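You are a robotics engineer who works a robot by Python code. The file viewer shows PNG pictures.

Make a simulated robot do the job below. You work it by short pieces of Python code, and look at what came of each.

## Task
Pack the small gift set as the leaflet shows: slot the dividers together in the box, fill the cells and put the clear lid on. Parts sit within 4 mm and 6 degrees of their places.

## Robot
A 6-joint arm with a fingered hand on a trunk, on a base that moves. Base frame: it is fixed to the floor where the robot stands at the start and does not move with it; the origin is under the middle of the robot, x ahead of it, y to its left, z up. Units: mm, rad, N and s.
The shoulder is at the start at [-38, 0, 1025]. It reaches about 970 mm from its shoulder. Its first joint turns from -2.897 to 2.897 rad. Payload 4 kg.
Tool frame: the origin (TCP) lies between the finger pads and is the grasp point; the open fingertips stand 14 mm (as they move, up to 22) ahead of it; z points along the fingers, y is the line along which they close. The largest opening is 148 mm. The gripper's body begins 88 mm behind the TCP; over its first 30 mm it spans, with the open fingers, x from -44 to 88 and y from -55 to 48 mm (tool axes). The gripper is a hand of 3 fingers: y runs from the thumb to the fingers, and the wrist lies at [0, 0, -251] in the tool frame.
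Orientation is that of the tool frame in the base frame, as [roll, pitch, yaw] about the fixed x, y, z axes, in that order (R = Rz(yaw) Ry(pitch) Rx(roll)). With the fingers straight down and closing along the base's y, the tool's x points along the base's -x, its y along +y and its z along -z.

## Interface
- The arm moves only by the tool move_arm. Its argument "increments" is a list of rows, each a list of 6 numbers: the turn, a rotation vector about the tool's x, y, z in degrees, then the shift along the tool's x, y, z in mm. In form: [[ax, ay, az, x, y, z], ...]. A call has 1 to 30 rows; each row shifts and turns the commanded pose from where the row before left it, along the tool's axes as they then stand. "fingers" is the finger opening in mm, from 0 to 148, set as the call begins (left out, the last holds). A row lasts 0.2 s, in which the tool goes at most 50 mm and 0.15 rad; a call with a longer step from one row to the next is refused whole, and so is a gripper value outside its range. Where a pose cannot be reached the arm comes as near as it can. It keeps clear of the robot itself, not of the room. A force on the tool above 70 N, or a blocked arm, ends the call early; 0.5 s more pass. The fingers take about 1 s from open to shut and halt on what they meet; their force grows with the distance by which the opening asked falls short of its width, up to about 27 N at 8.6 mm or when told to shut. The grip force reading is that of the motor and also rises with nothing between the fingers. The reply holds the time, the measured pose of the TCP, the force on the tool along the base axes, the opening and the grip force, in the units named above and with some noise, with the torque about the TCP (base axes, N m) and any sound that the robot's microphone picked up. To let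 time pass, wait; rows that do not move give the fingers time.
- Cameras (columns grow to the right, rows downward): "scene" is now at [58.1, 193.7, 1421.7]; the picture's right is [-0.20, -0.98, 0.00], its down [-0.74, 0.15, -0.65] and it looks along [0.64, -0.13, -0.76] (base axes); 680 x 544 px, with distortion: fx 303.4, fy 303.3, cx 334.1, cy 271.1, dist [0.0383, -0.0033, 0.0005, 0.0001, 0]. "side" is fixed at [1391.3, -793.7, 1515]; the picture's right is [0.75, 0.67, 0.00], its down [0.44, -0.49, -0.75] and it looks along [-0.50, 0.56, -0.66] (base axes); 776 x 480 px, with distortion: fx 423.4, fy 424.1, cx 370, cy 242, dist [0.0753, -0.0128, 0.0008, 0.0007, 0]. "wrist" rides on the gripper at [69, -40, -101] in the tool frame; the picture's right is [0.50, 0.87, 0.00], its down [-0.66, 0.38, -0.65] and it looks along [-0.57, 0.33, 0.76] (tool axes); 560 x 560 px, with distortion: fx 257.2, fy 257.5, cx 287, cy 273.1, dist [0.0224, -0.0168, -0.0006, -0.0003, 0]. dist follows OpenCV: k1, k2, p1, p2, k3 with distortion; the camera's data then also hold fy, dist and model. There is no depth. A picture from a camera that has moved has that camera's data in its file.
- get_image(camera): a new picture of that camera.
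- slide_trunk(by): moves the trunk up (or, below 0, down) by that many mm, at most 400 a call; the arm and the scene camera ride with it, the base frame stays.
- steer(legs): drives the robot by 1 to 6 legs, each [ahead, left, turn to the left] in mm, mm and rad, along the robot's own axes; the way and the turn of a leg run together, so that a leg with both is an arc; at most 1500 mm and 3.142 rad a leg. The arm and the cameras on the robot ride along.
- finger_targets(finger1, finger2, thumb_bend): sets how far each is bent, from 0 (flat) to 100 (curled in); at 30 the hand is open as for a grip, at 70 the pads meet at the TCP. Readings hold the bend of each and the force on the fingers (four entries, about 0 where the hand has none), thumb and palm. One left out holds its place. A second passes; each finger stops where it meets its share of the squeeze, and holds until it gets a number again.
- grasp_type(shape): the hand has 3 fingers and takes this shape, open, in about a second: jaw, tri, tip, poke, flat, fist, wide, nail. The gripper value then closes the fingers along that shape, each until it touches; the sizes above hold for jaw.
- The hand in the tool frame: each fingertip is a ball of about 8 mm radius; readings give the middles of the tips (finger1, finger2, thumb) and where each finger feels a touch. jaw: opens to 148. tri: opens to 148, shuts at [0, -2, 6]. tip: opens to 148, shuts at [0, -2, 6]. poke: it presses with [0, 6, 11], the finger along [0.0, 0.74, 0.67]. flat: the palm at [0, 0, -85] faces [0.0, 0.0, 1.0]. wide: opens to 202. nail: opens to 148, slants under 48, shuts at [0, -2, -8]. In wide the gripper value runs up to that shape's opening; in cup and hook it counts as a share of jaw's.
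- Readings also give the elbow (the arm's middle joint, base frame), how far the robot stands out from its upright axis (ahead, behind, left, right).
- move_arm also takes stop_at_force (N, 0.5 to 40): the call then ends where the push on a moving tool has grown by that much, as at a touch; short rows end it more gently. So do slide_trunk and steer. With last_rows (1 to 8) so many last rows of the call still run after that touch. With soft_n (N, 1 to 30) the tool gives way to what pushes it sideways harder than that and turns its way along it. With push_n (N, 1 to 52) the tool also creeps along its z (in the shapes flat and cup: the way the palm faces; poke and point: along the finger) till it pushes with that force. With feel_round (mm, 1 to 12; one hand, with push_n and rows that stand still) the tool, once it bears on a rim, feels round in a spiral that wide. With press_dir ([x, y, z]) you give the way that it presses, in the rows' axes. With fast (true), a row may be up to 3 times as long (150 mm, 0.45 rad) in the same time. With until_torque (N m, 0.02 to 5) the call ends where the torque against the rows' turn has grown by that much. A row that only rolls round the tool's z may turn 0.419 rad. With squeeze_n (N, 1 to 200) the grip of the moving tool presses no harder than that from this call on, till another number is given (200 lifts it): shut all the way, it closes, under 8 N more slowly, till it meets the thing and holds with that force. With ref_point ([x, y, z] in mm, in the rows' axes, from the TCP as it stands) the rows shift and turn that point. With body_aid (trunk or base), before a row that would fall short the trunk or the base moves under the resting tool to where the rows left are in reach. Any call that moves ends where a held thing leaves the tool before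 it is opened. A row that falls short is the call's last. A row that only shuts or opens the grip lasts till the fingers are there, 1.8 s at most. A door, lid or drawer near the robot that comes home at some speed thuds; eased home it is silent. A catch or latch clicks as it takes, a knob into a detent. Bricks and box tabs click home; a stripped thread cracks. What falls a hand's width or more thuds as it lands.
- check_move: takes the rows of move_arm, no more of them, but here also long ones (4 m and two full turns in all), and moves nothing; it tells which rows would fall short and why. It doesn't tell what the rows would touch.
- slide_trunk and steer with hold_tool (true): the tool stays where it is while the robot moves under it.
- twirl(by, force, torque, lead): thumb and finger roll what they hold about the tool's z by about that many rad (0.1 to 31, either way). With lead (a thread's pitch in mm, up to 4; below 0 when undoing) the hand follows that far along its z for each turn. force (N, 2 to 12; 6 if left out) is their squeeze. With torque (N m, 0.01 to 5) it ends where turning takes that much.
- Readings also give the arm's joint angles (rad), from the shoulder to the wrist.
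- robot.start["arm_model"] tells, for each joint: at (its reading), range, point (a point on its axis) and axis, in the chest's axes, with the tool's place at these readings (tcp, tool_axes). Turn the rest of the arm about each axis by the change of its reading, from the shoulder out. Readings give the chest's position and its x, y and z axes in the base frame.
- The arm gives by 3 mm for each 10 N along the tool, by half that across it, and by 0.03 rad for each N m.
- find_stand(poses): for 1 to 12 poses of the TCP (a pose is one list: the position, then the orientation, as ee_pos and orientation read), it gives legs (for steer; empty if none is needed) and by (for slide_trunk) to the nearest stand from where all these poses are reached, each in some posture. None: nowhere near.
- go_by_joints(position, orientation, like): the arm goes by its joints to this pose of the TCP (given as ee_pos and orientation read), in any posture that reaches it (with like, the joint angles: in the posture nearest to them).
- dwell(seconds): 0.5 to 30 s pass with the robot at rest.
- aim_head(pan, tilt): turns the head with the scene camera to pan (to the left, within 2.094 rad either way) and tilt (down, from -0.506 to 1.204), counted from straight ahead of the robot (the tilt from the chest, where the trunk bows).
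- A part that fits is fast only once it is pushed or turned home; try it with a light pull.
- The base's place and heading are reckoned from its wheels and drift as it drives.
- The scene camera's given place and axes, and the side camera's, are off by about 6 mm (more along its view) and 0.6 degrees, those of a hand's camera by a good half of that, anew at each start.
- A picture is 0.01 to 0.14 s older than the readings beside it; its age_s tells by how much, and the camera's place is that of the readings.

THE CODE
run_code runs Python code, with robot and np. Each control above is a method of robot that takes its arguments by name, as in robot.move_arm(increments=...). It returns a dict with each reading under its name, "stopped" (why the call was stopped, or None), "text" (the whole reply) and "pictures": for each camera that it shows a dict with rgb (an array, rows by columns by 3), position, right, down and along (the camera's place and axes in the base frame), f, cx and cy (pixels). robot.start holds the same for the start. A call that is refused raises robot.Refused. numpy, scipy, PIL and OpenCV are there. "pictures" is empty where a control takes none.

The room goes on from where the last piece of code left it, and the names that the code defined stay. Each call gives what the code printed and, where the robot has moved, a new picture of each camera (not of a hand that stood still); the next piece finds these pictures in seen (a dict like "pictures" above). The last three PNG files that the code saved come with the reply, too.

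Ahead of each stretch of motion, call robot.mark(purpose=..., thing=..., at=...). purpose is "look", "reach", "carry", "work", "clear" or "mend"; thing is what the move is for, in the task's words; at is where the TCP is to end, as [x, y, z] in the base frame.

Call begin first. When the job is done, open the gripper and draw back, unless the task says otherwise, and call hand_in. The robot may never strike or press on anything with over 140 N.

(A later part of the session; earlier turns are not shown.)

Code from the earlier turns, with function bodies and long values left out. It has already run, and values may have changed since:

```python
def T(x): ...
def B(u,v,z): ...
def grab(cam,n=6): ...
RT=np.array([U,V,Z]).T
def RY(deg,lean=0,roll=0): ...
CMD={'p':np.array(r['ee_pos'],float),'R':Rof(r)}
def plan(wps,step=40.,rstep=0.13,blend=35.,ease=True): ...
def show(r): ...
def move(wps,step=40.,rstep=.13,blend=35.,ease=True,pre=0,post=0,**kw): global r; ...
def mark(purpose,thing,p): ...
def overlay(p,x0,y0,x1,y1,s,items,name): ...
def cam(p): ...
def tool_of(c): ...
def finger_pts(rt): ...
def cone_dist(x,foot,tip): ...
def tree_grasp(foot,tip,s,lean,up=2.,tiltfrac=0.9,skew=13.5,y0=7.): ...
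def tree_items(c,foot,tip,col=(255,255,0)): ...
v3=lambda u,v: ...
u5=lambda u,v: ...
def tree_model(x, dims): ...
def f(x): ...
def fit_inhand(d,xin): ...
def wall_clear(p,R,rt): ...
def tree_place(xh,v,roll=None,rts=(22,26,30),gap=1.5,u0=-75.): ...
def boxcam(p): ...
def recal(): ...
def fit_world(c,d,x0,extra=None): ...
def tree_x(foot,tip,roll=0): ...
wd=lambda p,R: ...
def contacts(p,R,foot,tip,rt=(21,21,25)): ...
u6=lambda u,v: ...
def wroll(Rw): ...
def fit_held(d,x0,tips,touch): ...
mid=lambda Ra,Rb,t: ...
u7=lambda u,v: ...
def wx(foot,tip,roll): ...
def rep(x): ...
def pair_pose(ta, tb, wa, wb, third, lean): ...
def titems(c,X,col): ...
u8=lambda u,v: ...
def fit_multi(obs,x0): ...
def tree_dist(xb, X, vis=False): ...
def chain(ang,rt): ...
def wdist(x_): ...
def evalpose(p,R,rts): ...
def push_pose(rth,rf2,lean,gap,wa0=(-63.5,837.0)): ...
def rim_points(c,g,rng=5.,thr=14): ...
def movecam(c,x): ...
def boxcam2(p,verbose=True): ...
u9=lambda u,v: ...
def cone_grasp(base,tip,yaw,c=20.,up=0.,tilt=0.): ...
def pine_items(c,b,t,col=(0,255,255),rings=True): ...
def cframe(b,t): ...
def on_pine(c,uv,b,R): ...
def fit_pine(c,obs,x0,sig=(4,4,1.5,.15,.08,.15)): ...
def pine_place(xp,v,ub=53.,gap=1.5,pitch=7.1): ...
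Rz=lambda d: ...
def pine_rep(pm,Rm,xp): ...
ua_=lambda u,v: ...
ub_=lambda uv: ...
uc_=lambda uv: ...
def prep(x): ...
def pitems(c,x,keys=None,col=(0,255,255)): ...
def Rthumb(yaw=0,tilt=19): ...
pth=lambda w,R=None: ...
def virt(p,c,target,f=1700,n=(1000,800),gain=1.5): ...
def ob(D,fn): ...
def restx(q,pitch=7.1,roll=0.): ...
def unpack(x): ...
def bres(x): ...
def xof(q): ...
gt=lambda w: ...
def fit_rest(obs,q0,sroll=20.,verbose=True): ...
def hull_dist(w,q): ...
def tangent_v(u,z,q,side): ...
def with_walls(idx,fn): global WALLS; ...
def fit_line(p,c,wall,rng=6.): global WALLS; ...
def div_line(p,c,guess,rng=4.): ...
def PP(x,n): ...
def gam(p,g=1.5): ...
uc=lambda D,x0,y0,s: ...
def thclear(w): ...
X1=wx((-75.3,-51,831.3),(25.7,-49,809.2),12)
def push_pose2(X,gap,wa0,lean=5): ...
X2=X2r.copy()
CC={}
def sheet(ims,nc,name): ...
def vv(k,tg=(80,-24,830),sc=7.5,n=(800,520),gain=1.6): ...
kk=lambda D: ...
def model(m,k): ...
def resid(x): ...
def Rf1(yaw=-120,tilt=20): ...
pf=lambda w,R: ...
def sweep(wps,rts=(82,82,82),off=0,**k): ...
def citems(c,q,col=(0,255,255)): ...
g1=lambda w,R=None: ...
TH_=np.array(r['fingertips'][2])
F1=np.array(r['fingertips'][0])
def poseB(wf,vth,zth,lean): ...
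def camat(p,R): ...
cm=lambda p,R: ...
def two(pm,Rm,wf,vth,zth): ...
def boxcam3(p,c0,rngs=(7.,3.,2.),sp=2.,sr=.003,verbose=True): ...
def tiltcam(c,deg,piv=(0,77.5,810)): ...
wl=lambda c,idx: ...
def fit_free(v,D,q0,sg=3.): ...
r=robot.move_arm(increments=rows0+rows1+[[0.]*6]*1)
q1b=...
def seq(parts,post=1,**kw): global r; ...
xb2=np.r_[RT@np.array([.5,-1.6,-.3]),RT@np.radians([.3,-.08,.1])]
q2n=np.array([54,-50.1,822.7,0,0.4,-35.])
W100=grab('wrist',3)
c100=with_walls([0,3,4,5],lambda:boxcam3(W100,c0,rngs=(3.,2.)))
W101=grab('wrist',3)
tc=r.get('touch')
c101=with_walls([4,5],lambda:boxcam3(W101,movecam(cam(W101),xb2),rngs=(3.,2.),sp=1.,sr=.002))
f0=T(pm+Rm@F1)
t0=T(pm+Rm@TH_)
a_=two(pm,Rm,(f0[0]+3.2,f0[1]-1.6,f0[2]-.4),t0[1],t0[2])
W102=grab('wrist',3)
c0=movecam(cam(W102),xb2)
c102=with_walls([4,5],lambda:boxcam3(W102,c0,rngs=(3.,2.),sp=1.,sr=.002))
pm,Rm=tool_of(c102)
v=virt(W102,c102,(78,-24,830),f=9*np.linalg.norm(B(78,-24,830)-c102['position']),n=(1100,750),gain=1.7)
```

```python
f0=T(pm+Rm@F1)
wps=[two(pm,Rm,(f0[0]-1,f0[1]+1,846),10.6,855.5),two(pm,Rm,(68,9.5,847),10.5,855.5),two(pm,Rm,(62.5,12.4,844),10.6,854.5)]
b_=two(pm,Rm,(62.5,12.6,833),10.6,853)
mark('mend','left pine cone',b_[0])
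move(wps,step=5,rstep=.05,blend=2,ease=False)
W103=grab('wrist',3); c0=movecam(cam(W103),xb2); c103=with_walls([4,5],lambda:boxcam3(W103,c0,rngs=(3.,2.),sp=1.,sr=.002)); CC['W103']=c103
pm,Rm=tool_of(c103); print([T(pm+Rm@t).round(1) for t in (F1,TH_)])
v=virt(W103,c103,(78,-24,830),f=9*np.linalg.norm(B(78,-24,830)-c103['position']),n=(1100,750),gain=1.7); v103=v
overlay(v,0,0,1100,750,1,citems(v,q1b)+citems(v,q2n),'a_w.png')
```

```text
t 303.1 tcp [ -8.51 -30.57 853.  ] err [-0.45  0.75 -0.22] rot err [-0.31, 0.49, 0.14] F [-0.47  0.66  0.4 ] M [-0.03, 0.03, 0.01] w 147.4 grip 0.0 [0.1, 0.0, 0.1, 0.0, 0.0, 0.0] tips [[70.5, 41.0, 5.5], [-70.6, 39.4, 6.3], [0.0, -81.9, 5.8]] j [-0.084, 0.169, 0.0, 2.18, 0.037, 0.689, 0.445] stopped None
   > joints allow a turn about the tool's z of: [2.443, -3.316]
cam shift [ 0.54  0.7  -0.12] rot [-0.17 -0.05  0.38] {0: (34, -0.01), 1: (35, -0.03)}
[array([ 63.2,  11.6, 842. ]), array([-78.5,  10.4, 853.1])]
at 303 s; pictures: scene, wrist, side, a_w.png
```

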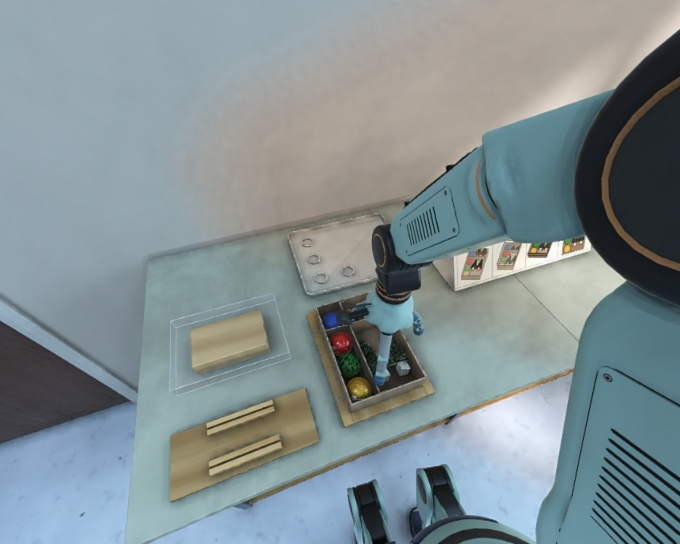

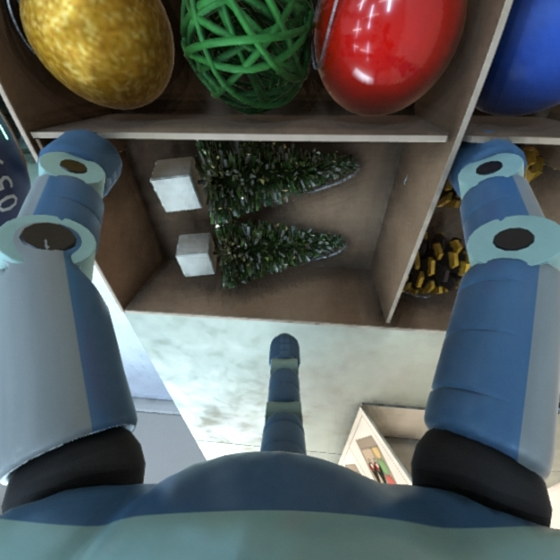

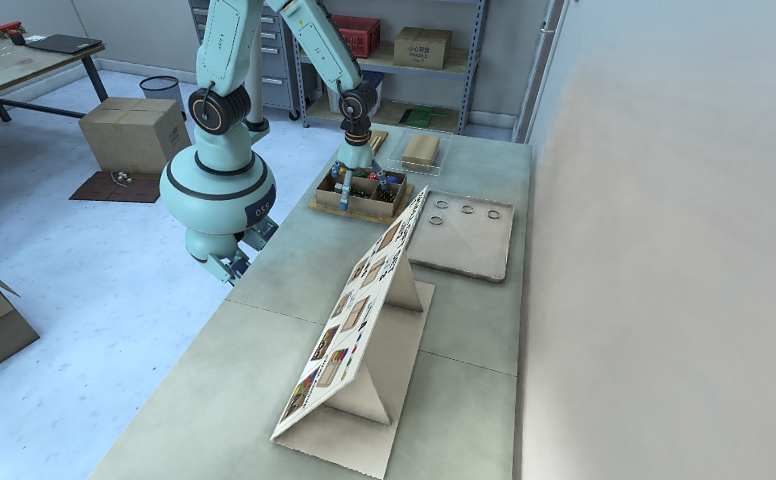

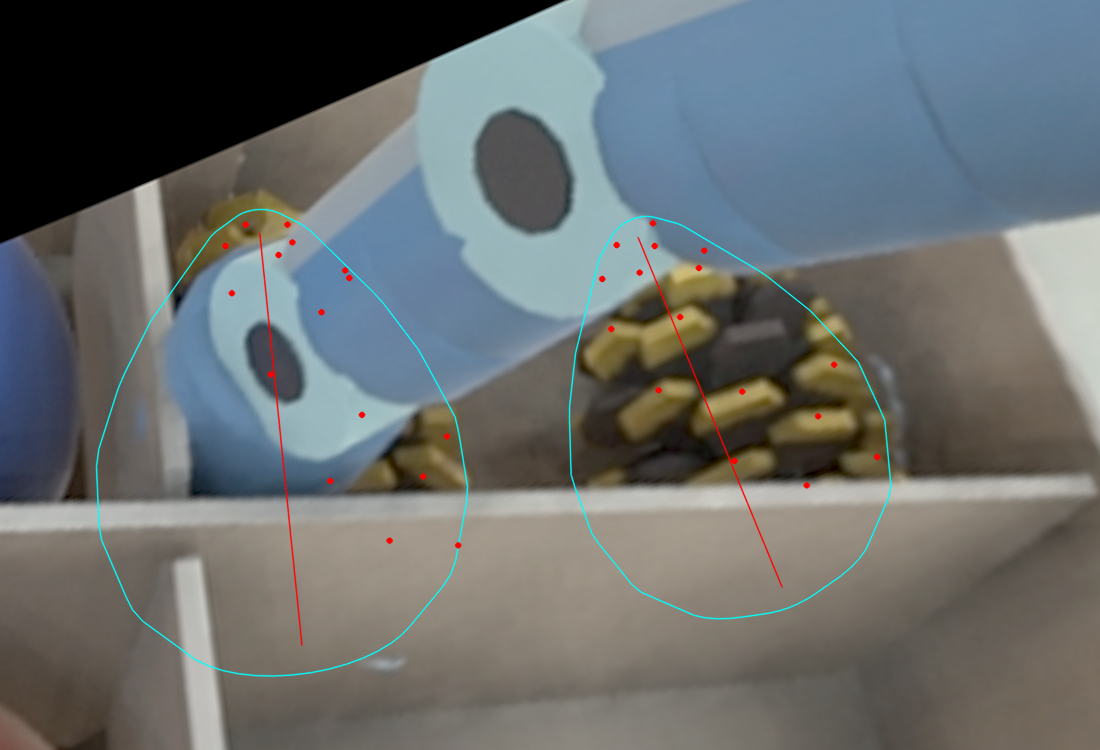

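```python
b_=two(pm,Rm,(62,12.6,831),10.6,852.5)
mark('mend','left pine cone',b_[0])
move([two(pm,Rm,(62,12.5,840),10.6,853),b_],step=.55,rstep=.008,blend=.5,ease=False,stop_at_force=1.0)
def look(name,n=3,q=None):
    global pm,Rm
    W=grab('wrist',n); globals()[name]=W; c=with_walls([4,5],lambda:boxcam3(W,movecam(cam(W),xb2),rngs=(3.,2.),sp=1.,sr=.002)); CC[name]=c
    pm,Rm=tool_of(c); print([T(pm+Rm@t).round(1) for t in (F1,TH_)])
    tc=r.get('touch')
    if tc and tc[0] is not None: print('touch dir',RT.T@Rm@(np.array(tc[0])-np.array(r['fingertips'][0])))
    v=virt(W,c,(78,-24,830),f=9*np.linalg.norm(B(78,-24,830)-c['position']),n=(1100,750),gain=1.7)
    overlay(v,0,0,1100,750,1,citems(v,q1b if q is None else q)+citems(v,q2n),'a_w.png'); return v
v104=look('W104')
```

```text
t 305.0 tcp [ -8.55 -30.66 850.7 ] err [-0.42  0.04  3.31] rot err [-0.15, -1.94, 0.36] F [-0.77  0.24 -0.4 ] M [0.02, -0.02, 0.03] w 147.4 grip 0.0 [0.2, 0.0, 0.0, 0.1, 0.0, 0.0] tips [[70.5, 41.0, 5.5], [-70.6, 39.4, 6.3], [0.0, -81.9, 5.8]] j [-0.086, 0.19, 0.0, 2.155, 0.037, 0.723, 0.438] stopped stopped in row 7: the force on the tool changed by as much as was asked; the commanded pose now lies on the row's line, as far along as the tool got
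   > joints allow a turn about the tool's z of: [2.443, -3.316]
   > stopped in row 7: the force on the tool changed by as much as was asked; the commanded pose now lies on the row's line, as far along as the tool got
cam shift [0.75 0.55 0.02] rot [-0.12 -0.06  0.19] {0: (34, -0.03), 1: (34, -0.04)}
[array([ 61.7,  12. , 838.1]), array([-79.6,  10.3, 853.6])]
at 305 s; pictures: scene, wrist, side, a_w.png
```

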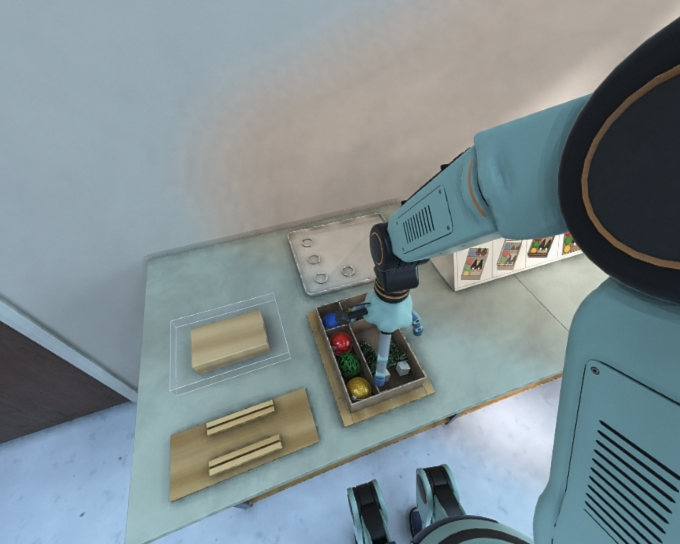

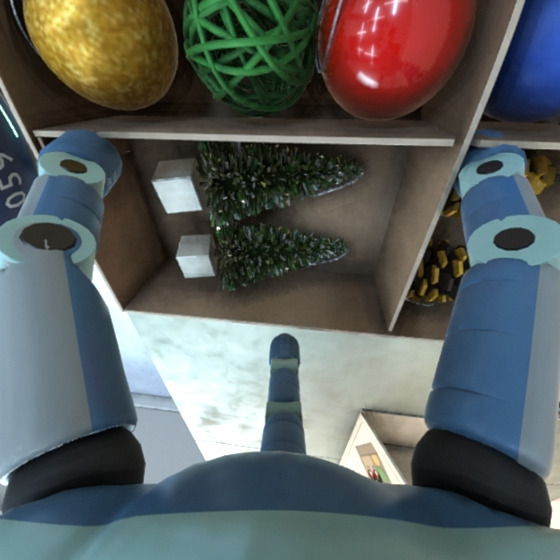

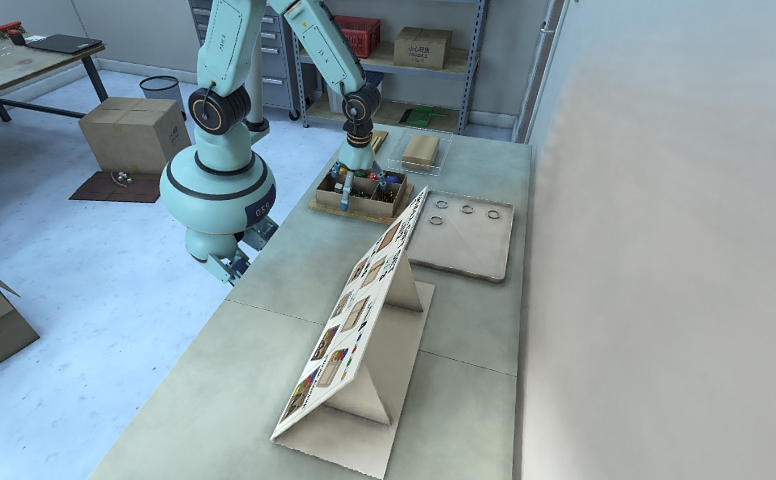

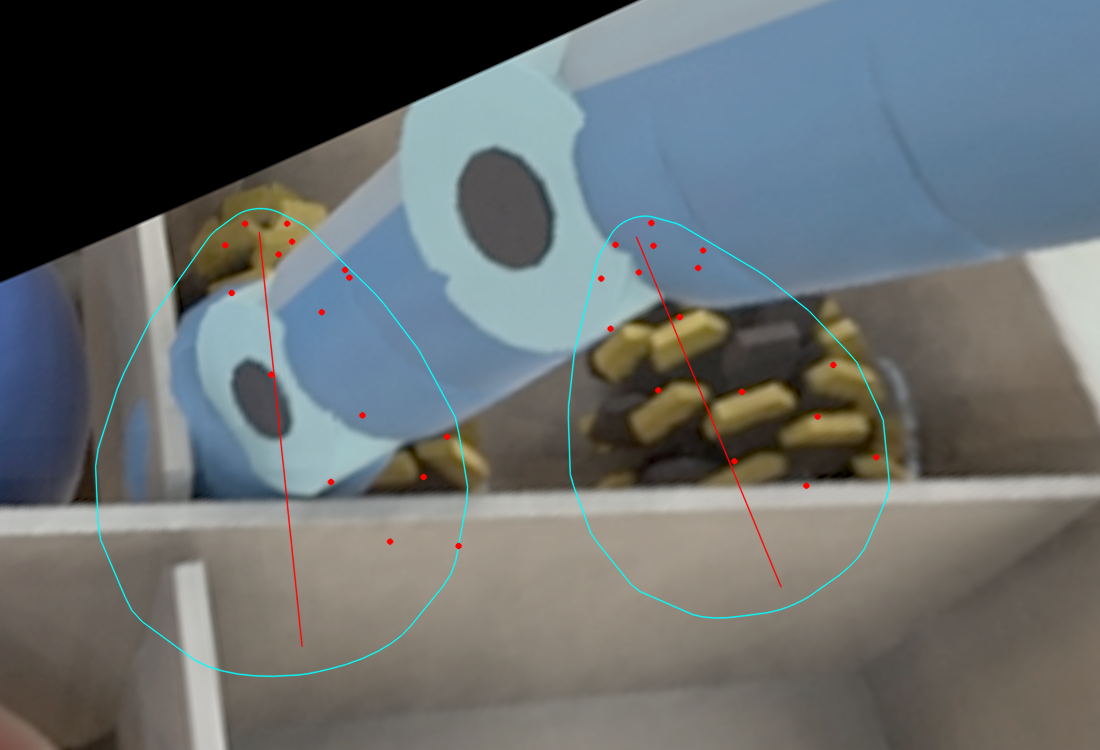

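```python
b_=two(pm,Rm,(61.7,10.6,834),10.4,853.3)
mark('mend','left pine cone',b_[0])
move([b_],step=.45,rstep=.007,ease=False,stop_at_force=2.5)
v105=look('W105')
```

```text
t 306.8 tcp [ -9.29 -31.31 848.4 ] err [-0.6   0.01 -0.13] rot err [-0.21, 0.02, 0.06] F [ 0.54 -0.03  0.1 ] M [0.01, -0.02, -0.03] w 147.3 grip 0.1 [0.1, 0.0, 0.0, 0.0, 0.0, 0.0] tips [[70.5, 41.0, 5.5], [-70.6, 39.4, 6.3], [0.0, -81.9, 5.8]] j [-0.087, 0.209, 0.0, 2.135, 0.026, 0.752, 0.457] stopped None
   > joints allow a turn about the tool's z of: [2.443, -3.491]
cam shift [ 0.81  1.26 -0.1 ] rot [-0.09 -0.04  0.21] {0: (33, -0.01), 1: (34, -0.04)}
[array([ 61.6,  11. , 833.1]), array([-79.2,  10.5, 852.8])]
at 307 s; pictures: scene, wrist, side, a_w.png
```

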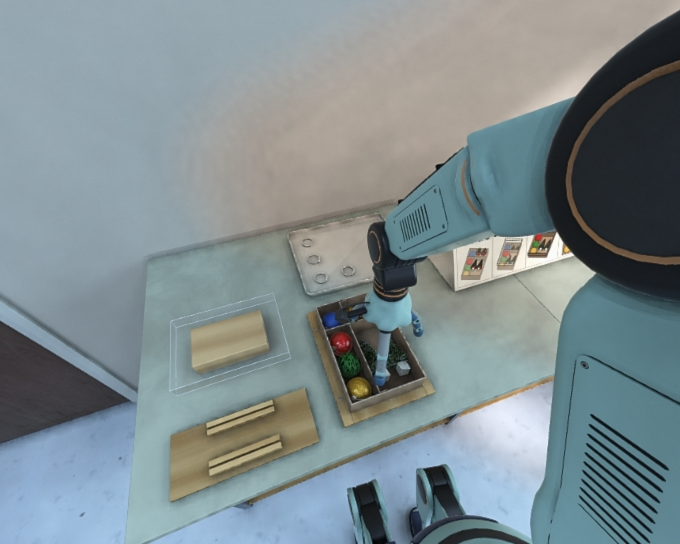

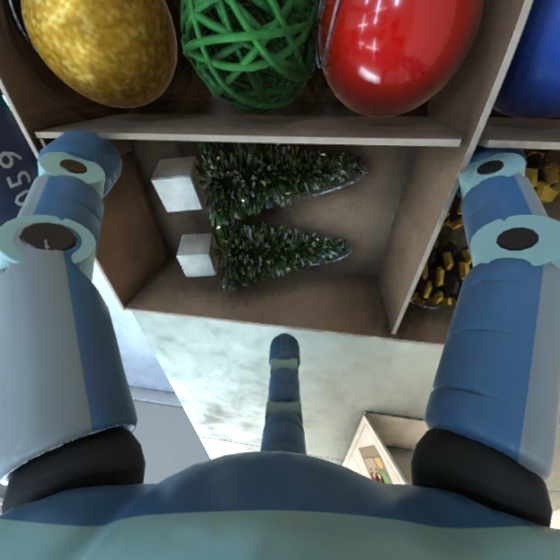

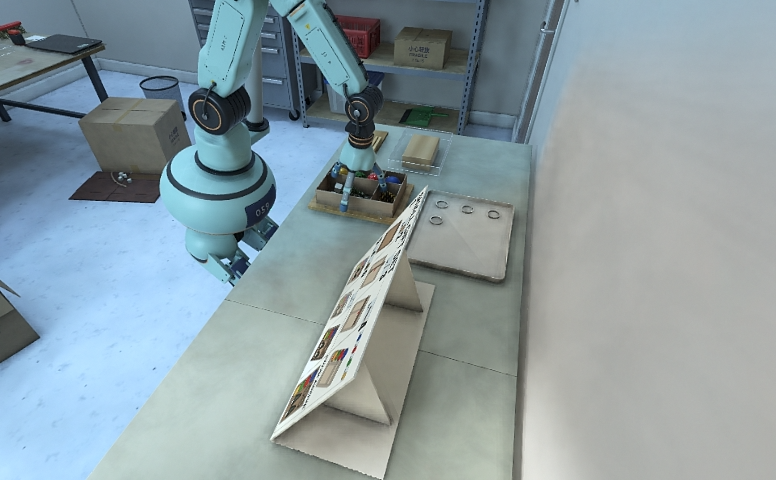

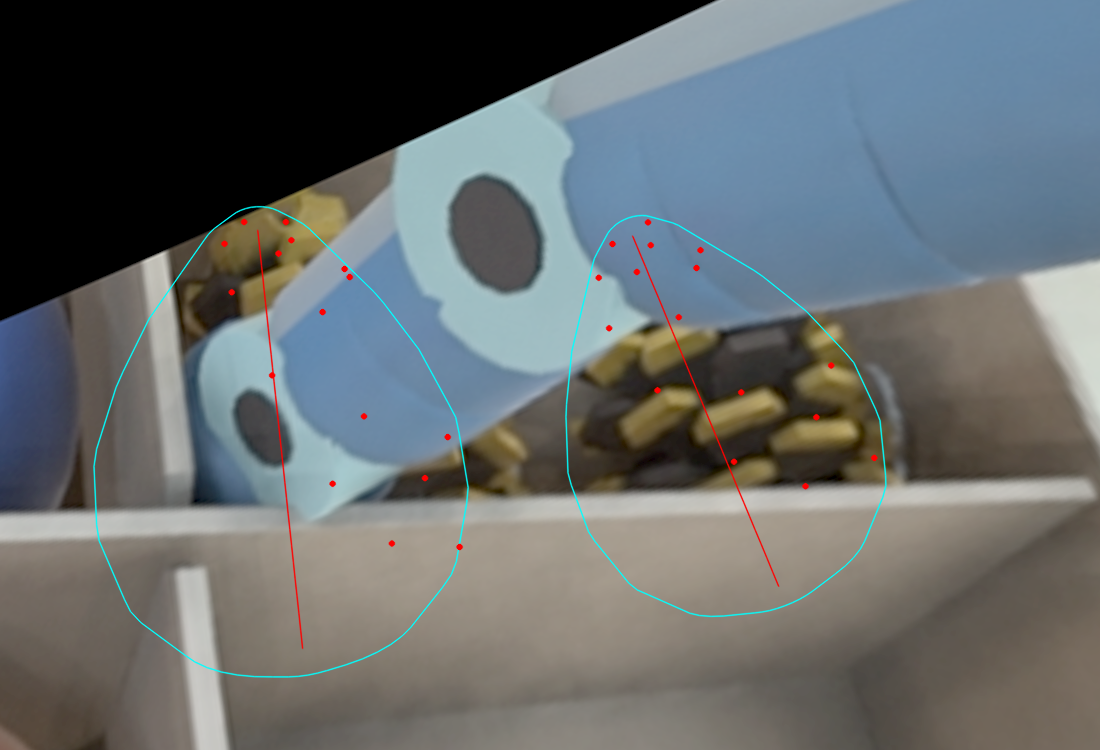

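```python
wps=[two(pm,Rm,(61.8,11.3,841),10.4,854),two(pm,Rm,(66,10.5,849),10.3,856),two(pm,Rm,(92,10.5,849),10.2,857),two(pm,Rm,(98,11.5,843),10.2,857)]
mark('mend','left pine cone',wps[-1][0])
move(wps,step=7,rstep=.05,blend=3,ease=False,post=2)
v106=look('W106',4)
```

```text
t 309.1 tcp [ 27.38 -30.77 854.3 ] err [-0.1   0.61 -1.26] rot err [-0.26, 0.16, -0.34] F [ 0.98 -0.01 -0.1 ] M [0.01, -0.0, 0.01] w 147.3 grip 0.1 [0.1, 0.1, 0.0, 0.0, 0.1, 0.0] tips [[70.5, 41.0, 5.5], [-70.6, 39.4, 6.3], [0.0, -81.9, 5.8]] j [-0.089, 0.244, 0.0, 2.042, 0.03, 0.773, 0.457] stopped None
   > mean force: [-0.05, -0.48, 0.33]
   > joints allow a turn about the tool's z of: [2.443, -3.316]
cam shift [ 0.12  1.62 -0.51] rot [-0.01 -0.04  0.12] {0: (36, -0.12), 1: (36, -0.05)}
[array([ 97.2,  11.2, 842. ]), array([-44.3,  10.8, 856.2])]
at 309 s; pictures: scene, wrist, side, a_w.png
```

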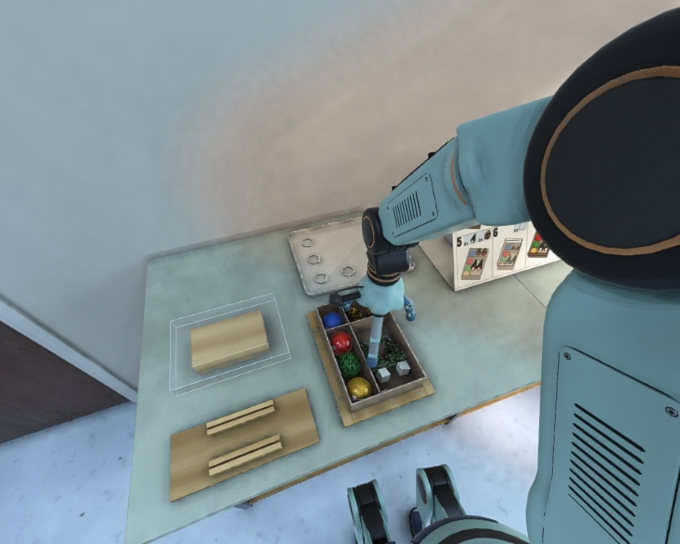

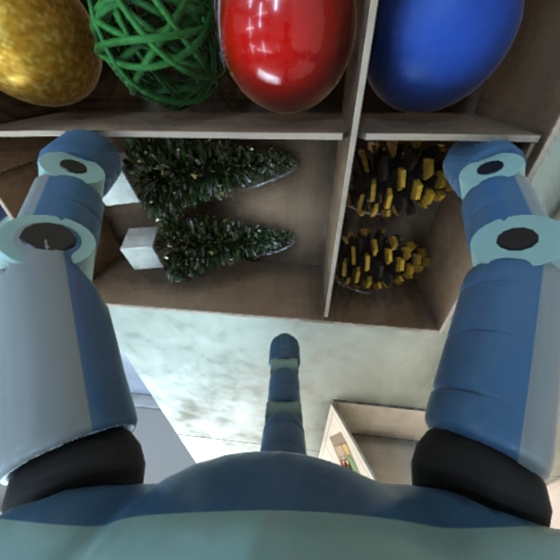

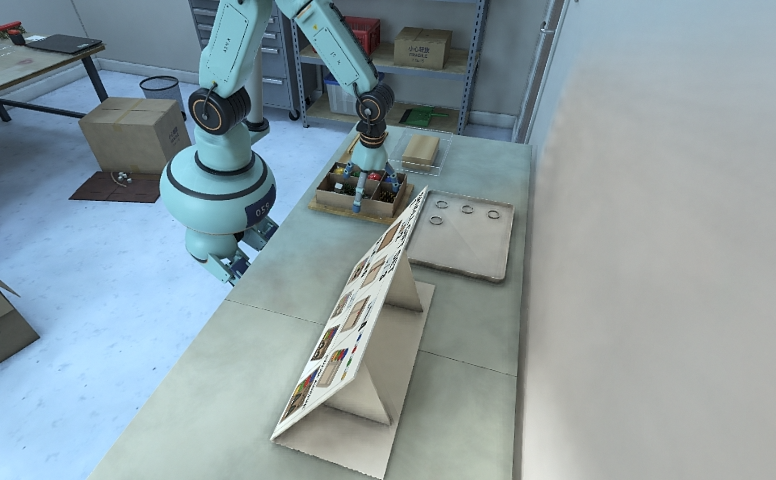

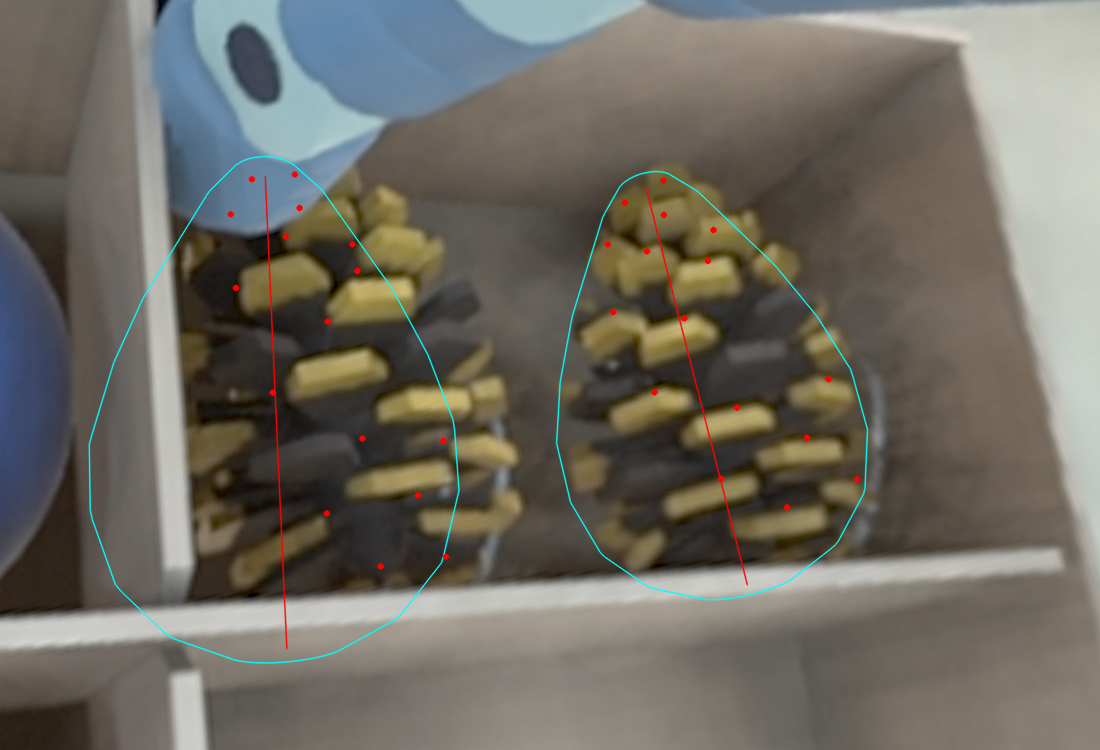

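```python
q1c=fit_rest([(v106,dict(H=(284,281),I=(372,300),G=(394,248),F=(322,222),E=(384,203),J=(337,372),K=(424,404),L=(399,478),b=(484,450),a=(456,521),f=(486,393)),3.)],[55,-3,823,4,0,3])
q2c=fit_rest([(v106,dict(H=(612,333),I=(678,340),G=(704,278),F=(646,266),C=(668,216),E=(722,235),J=(650,408),K=(727,425),L=(711,493),b=(800,453),a=(782,522),f=(820,394),c=(843,491)),3.)],q2n)
overlay(v106,0,0,1100,750,1,citems(v106,q1c)+citems(v106,q2c),'a_w.png')
```

```text
rms 1.56 base [ 54.69  -4.67 821.14] mid [ 82.39  -2.96 817.45] yaw 3.5 dpitch 0.5 roll -1.7
rms 1.36 base [ 52.55 -50.82 822.19] mid [ 80.38 -51.28 819.14] yaw -1.0 dpitch -0.8 roll -42.5
at 309 s; pictures: a_w.png
```

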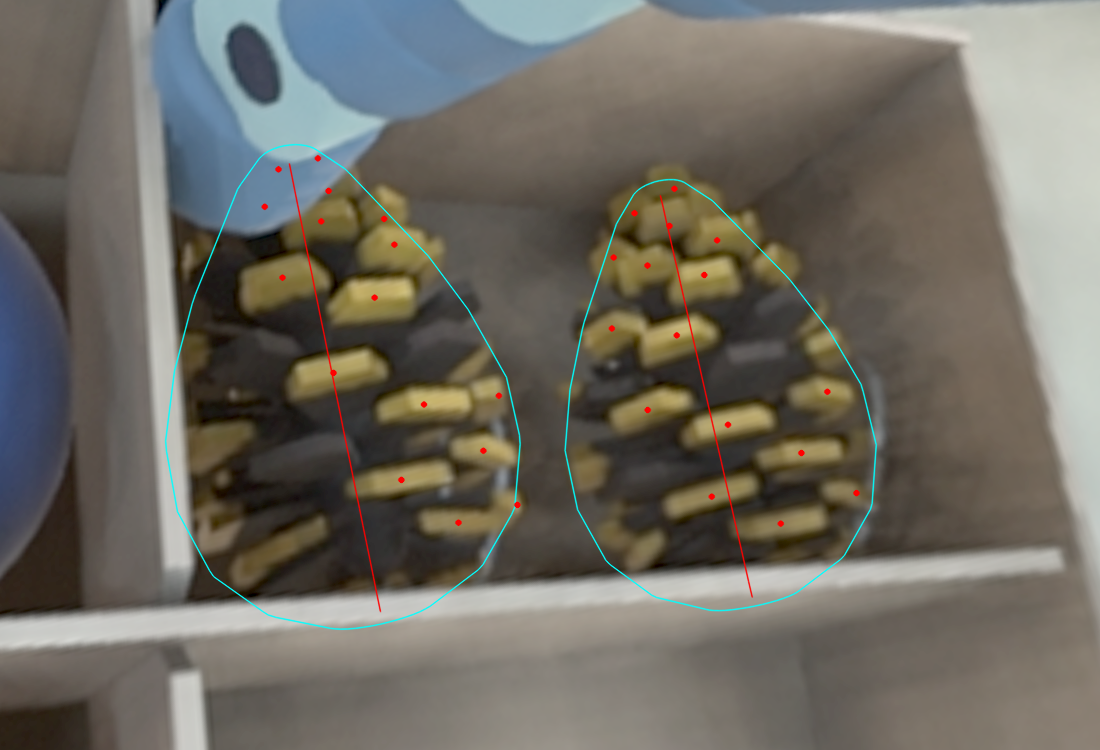

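```python
wps=[two(pm,Rm,(98,11.6,833),10.2,856),two(pm,Rm,(98.3,10.8,827.5),10.2,855)]
mark('mend','left pine cone',wps[-1][0])
move(wps[:1],step=3,rstep=.03,ease=False)
move(wps[1:],step=.8,rstep=.01,ease=False,stop_at_force=2.5)
v107=look('W107',4,q1c)
```

```text
t 310.1 tcp [ 28.96 -29.73 851.5 ] err [-0.46  1.8   0.61] rot err [-0.01, 0.18, -0.07] F [ 0.02 -0.67 -0.6 ] M [-0.03, -0.01, -0.03] w 147.3 grip 0.0 [0.0, 0.0, 0.0, 0.1, 0.0, 0.0] tips [[70.5, 41.0, 5.5], [-70.6, 39.4, 6.3], [0.0, -81.9, 5.8]] j [-0.091, 0.291, 0.0, 1.983, 0.028, 0.846, 0.456] stopped None
   > joints allow a turn about the tool's z of: [2.443, -3.316]
t 311.5 tcp [ 30.02 -30.55 847.1 ] err [-0.    1.4  -0.56] rot err [0.27, 0.25, -0.35] F [-0.02  0.67  1.  ] M [0.01, -0.04, -0.01] w 147.3 grip 0.1 [0.4, 0.1, 0.0, 0.0, 0.0, 0.1] tips [[70.5, 41.0, 5.5], [-70.6, 39.4, 6.3], [0.0, -81.9, 5.8]] j [-0.087, 0.316, 0.0, 1.957, 0.03, 0.881, 0.459] stopped None
   > joints allow a turn about the tool's z of: [2.443, -3.491]
cam shift [-0.18  0.31 -0.35] rot [ 0.01 -0.03  0.11] {0: (36, -0.02), 1: (35, -0.04)}
[array([ 98.2,  11.4, 828.1]), array([-41.2,  10.7, 855.9])]
at 312 s; pictures: scene, wrist, side, a_w.png
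```

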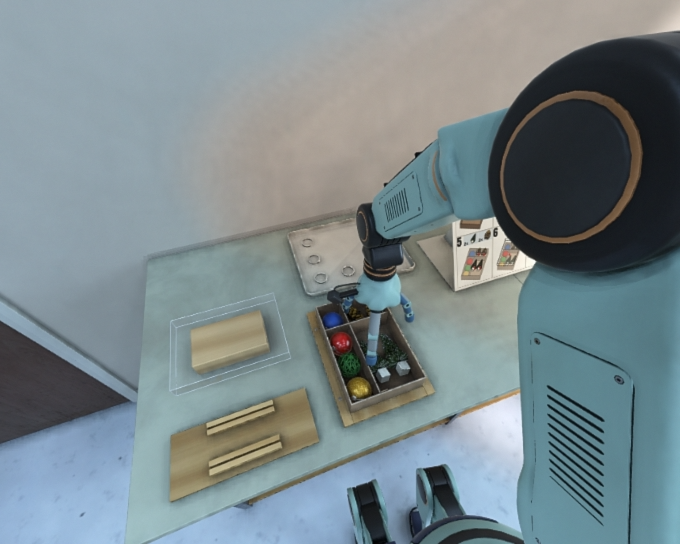

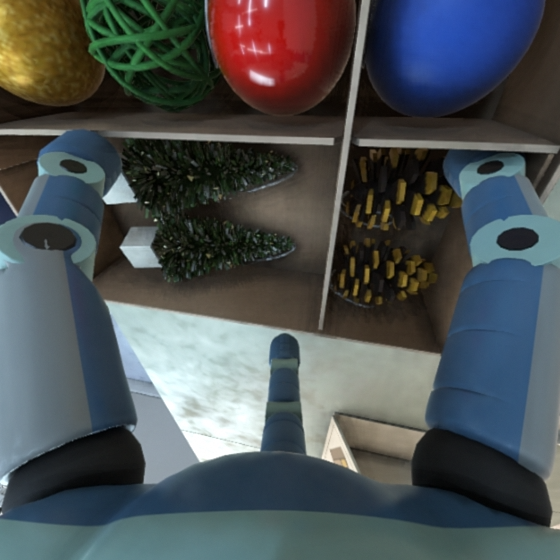

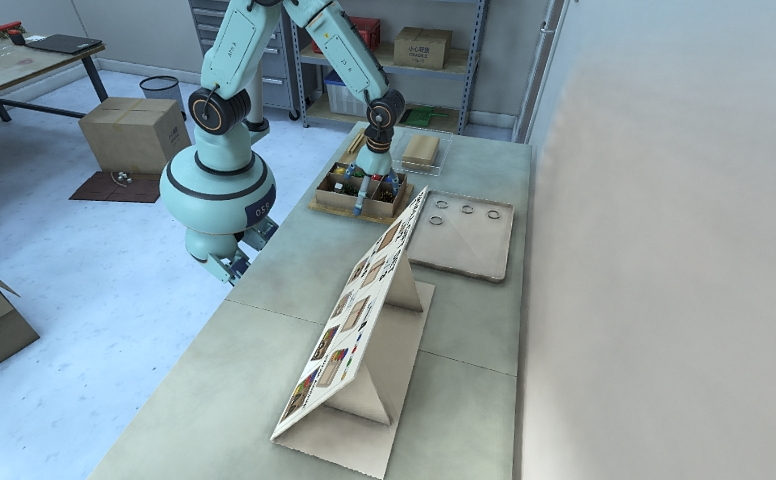

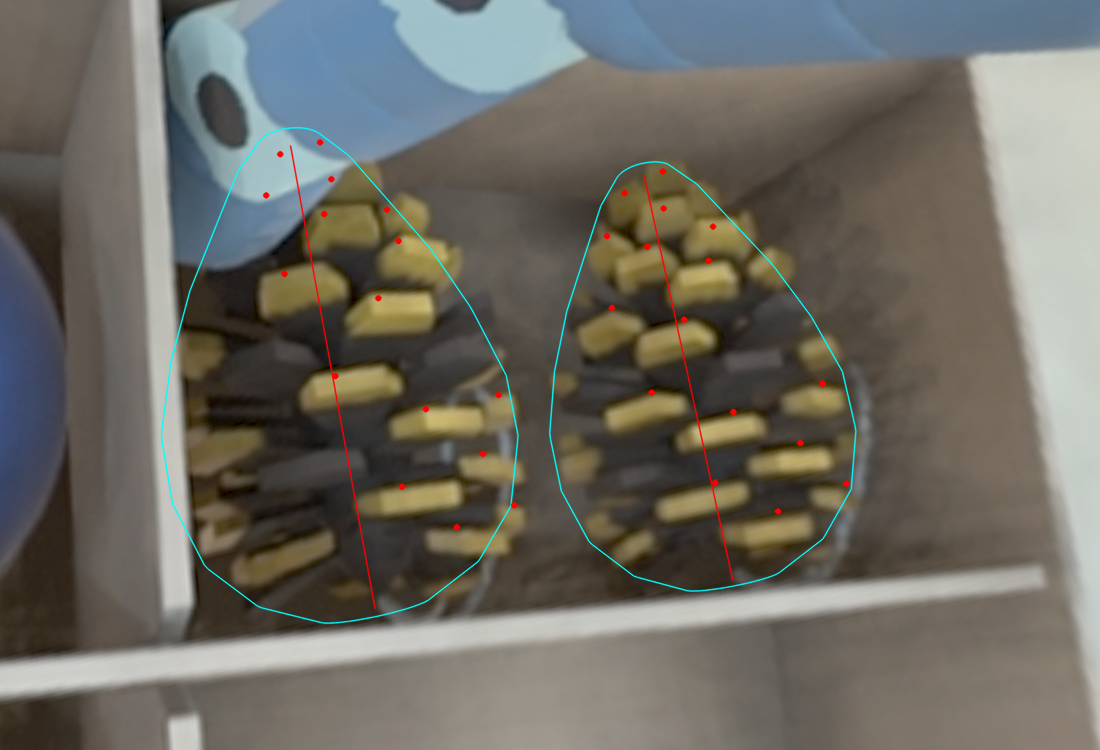

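```python
wps=[two(pm,Rm,(98.3,11.5,835),9.8,859),two(pm,Rm,(97,10.5,866),9,880),(B(15,0,948),RY(-122))]
mark('clear','pine cones',wps[-1][0])
rows0,p_,R_=plan(wps[:1],5,.05,0,False); CMD['p'],CMD['R']=p_,R_
rows1,p_,R_=plan(wps[1:],25,.1,12,True); CMD['p'],CMD['R']=p_,R_
r=robot.move_arm(increments=rows0+rows1+[[0.]*6]); show(r)
W108=grab('wrist',8); c108=with_walls([0,1,2,3],lambda:boxcam3(W108,movecam(cam(W108),xb2*.6),rngs=(5.,3.,2.))); CC['W108']=c108
div_line(W108,c108,(20.5,22),4.); Q=fit_line(W108,c108,((50.5,73),(50.5,-72),853.3),5.); print(np.round(Q[::4,:2],1).tolist())
v=virt(W108,c108,(4,0,830),f=5*np.linalg.norm(B(4,0,830)-c108['position']),n=(1000,1400),gain=1.5); v108=v
overlay(v,0,0,1000,1400,1,wl(v,(0,1,2,3))+titems(v,X2,(255,0,0))+titems(v,X1,(255,255,0)),'a_w.png')
```

```text
t 313.5 tcp [ 15.92   0.8  947.4 ] err [ 0.92  0.8  -0.6 ] rot err [-0.13, 0.33, -0.17] F [-0.33 -0.95 -0.4 ] M [0.01, -0.04, 0.03] w 147.3 grip 0.1 [0.0, 0.0, 0.0, 0.1, 0.0, 0.0] tips [[70.5, 41.0, 5.5], [-70.6, 39.4, 6.3], [0.0, -81.9, 5.8]] j [-0.208, 0.009, 0.0, 2.065, -0.052, 0.89, 0.661] stopped None
   > joints allow a turn about the tool's z of: [2.269, -3.665]
cam shift [-0.36  0.02 -0.27] rot [0.08 0.02 0.22] {0: (34, 0.04), 1: (27, -0.05), 2: (40, -0.01), 3: (25, 0.04)}
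divider n 39 u -93.0 100.0 front 19.1 mid 20.2 slot 20.6 back 21.3 deg 0.58
[[51.7, 66.3], [51.5, 52.8], [51.5, 39.3], [51.2, 25.8], [51.1, 12.3], [50.9, -1.2], [50.7, -14.7], [50.7, -28.2], [50.6, -41.7], [50.4, -55.1]]
at 313 s; pictures: scene, wrist, side, a_w.png
```

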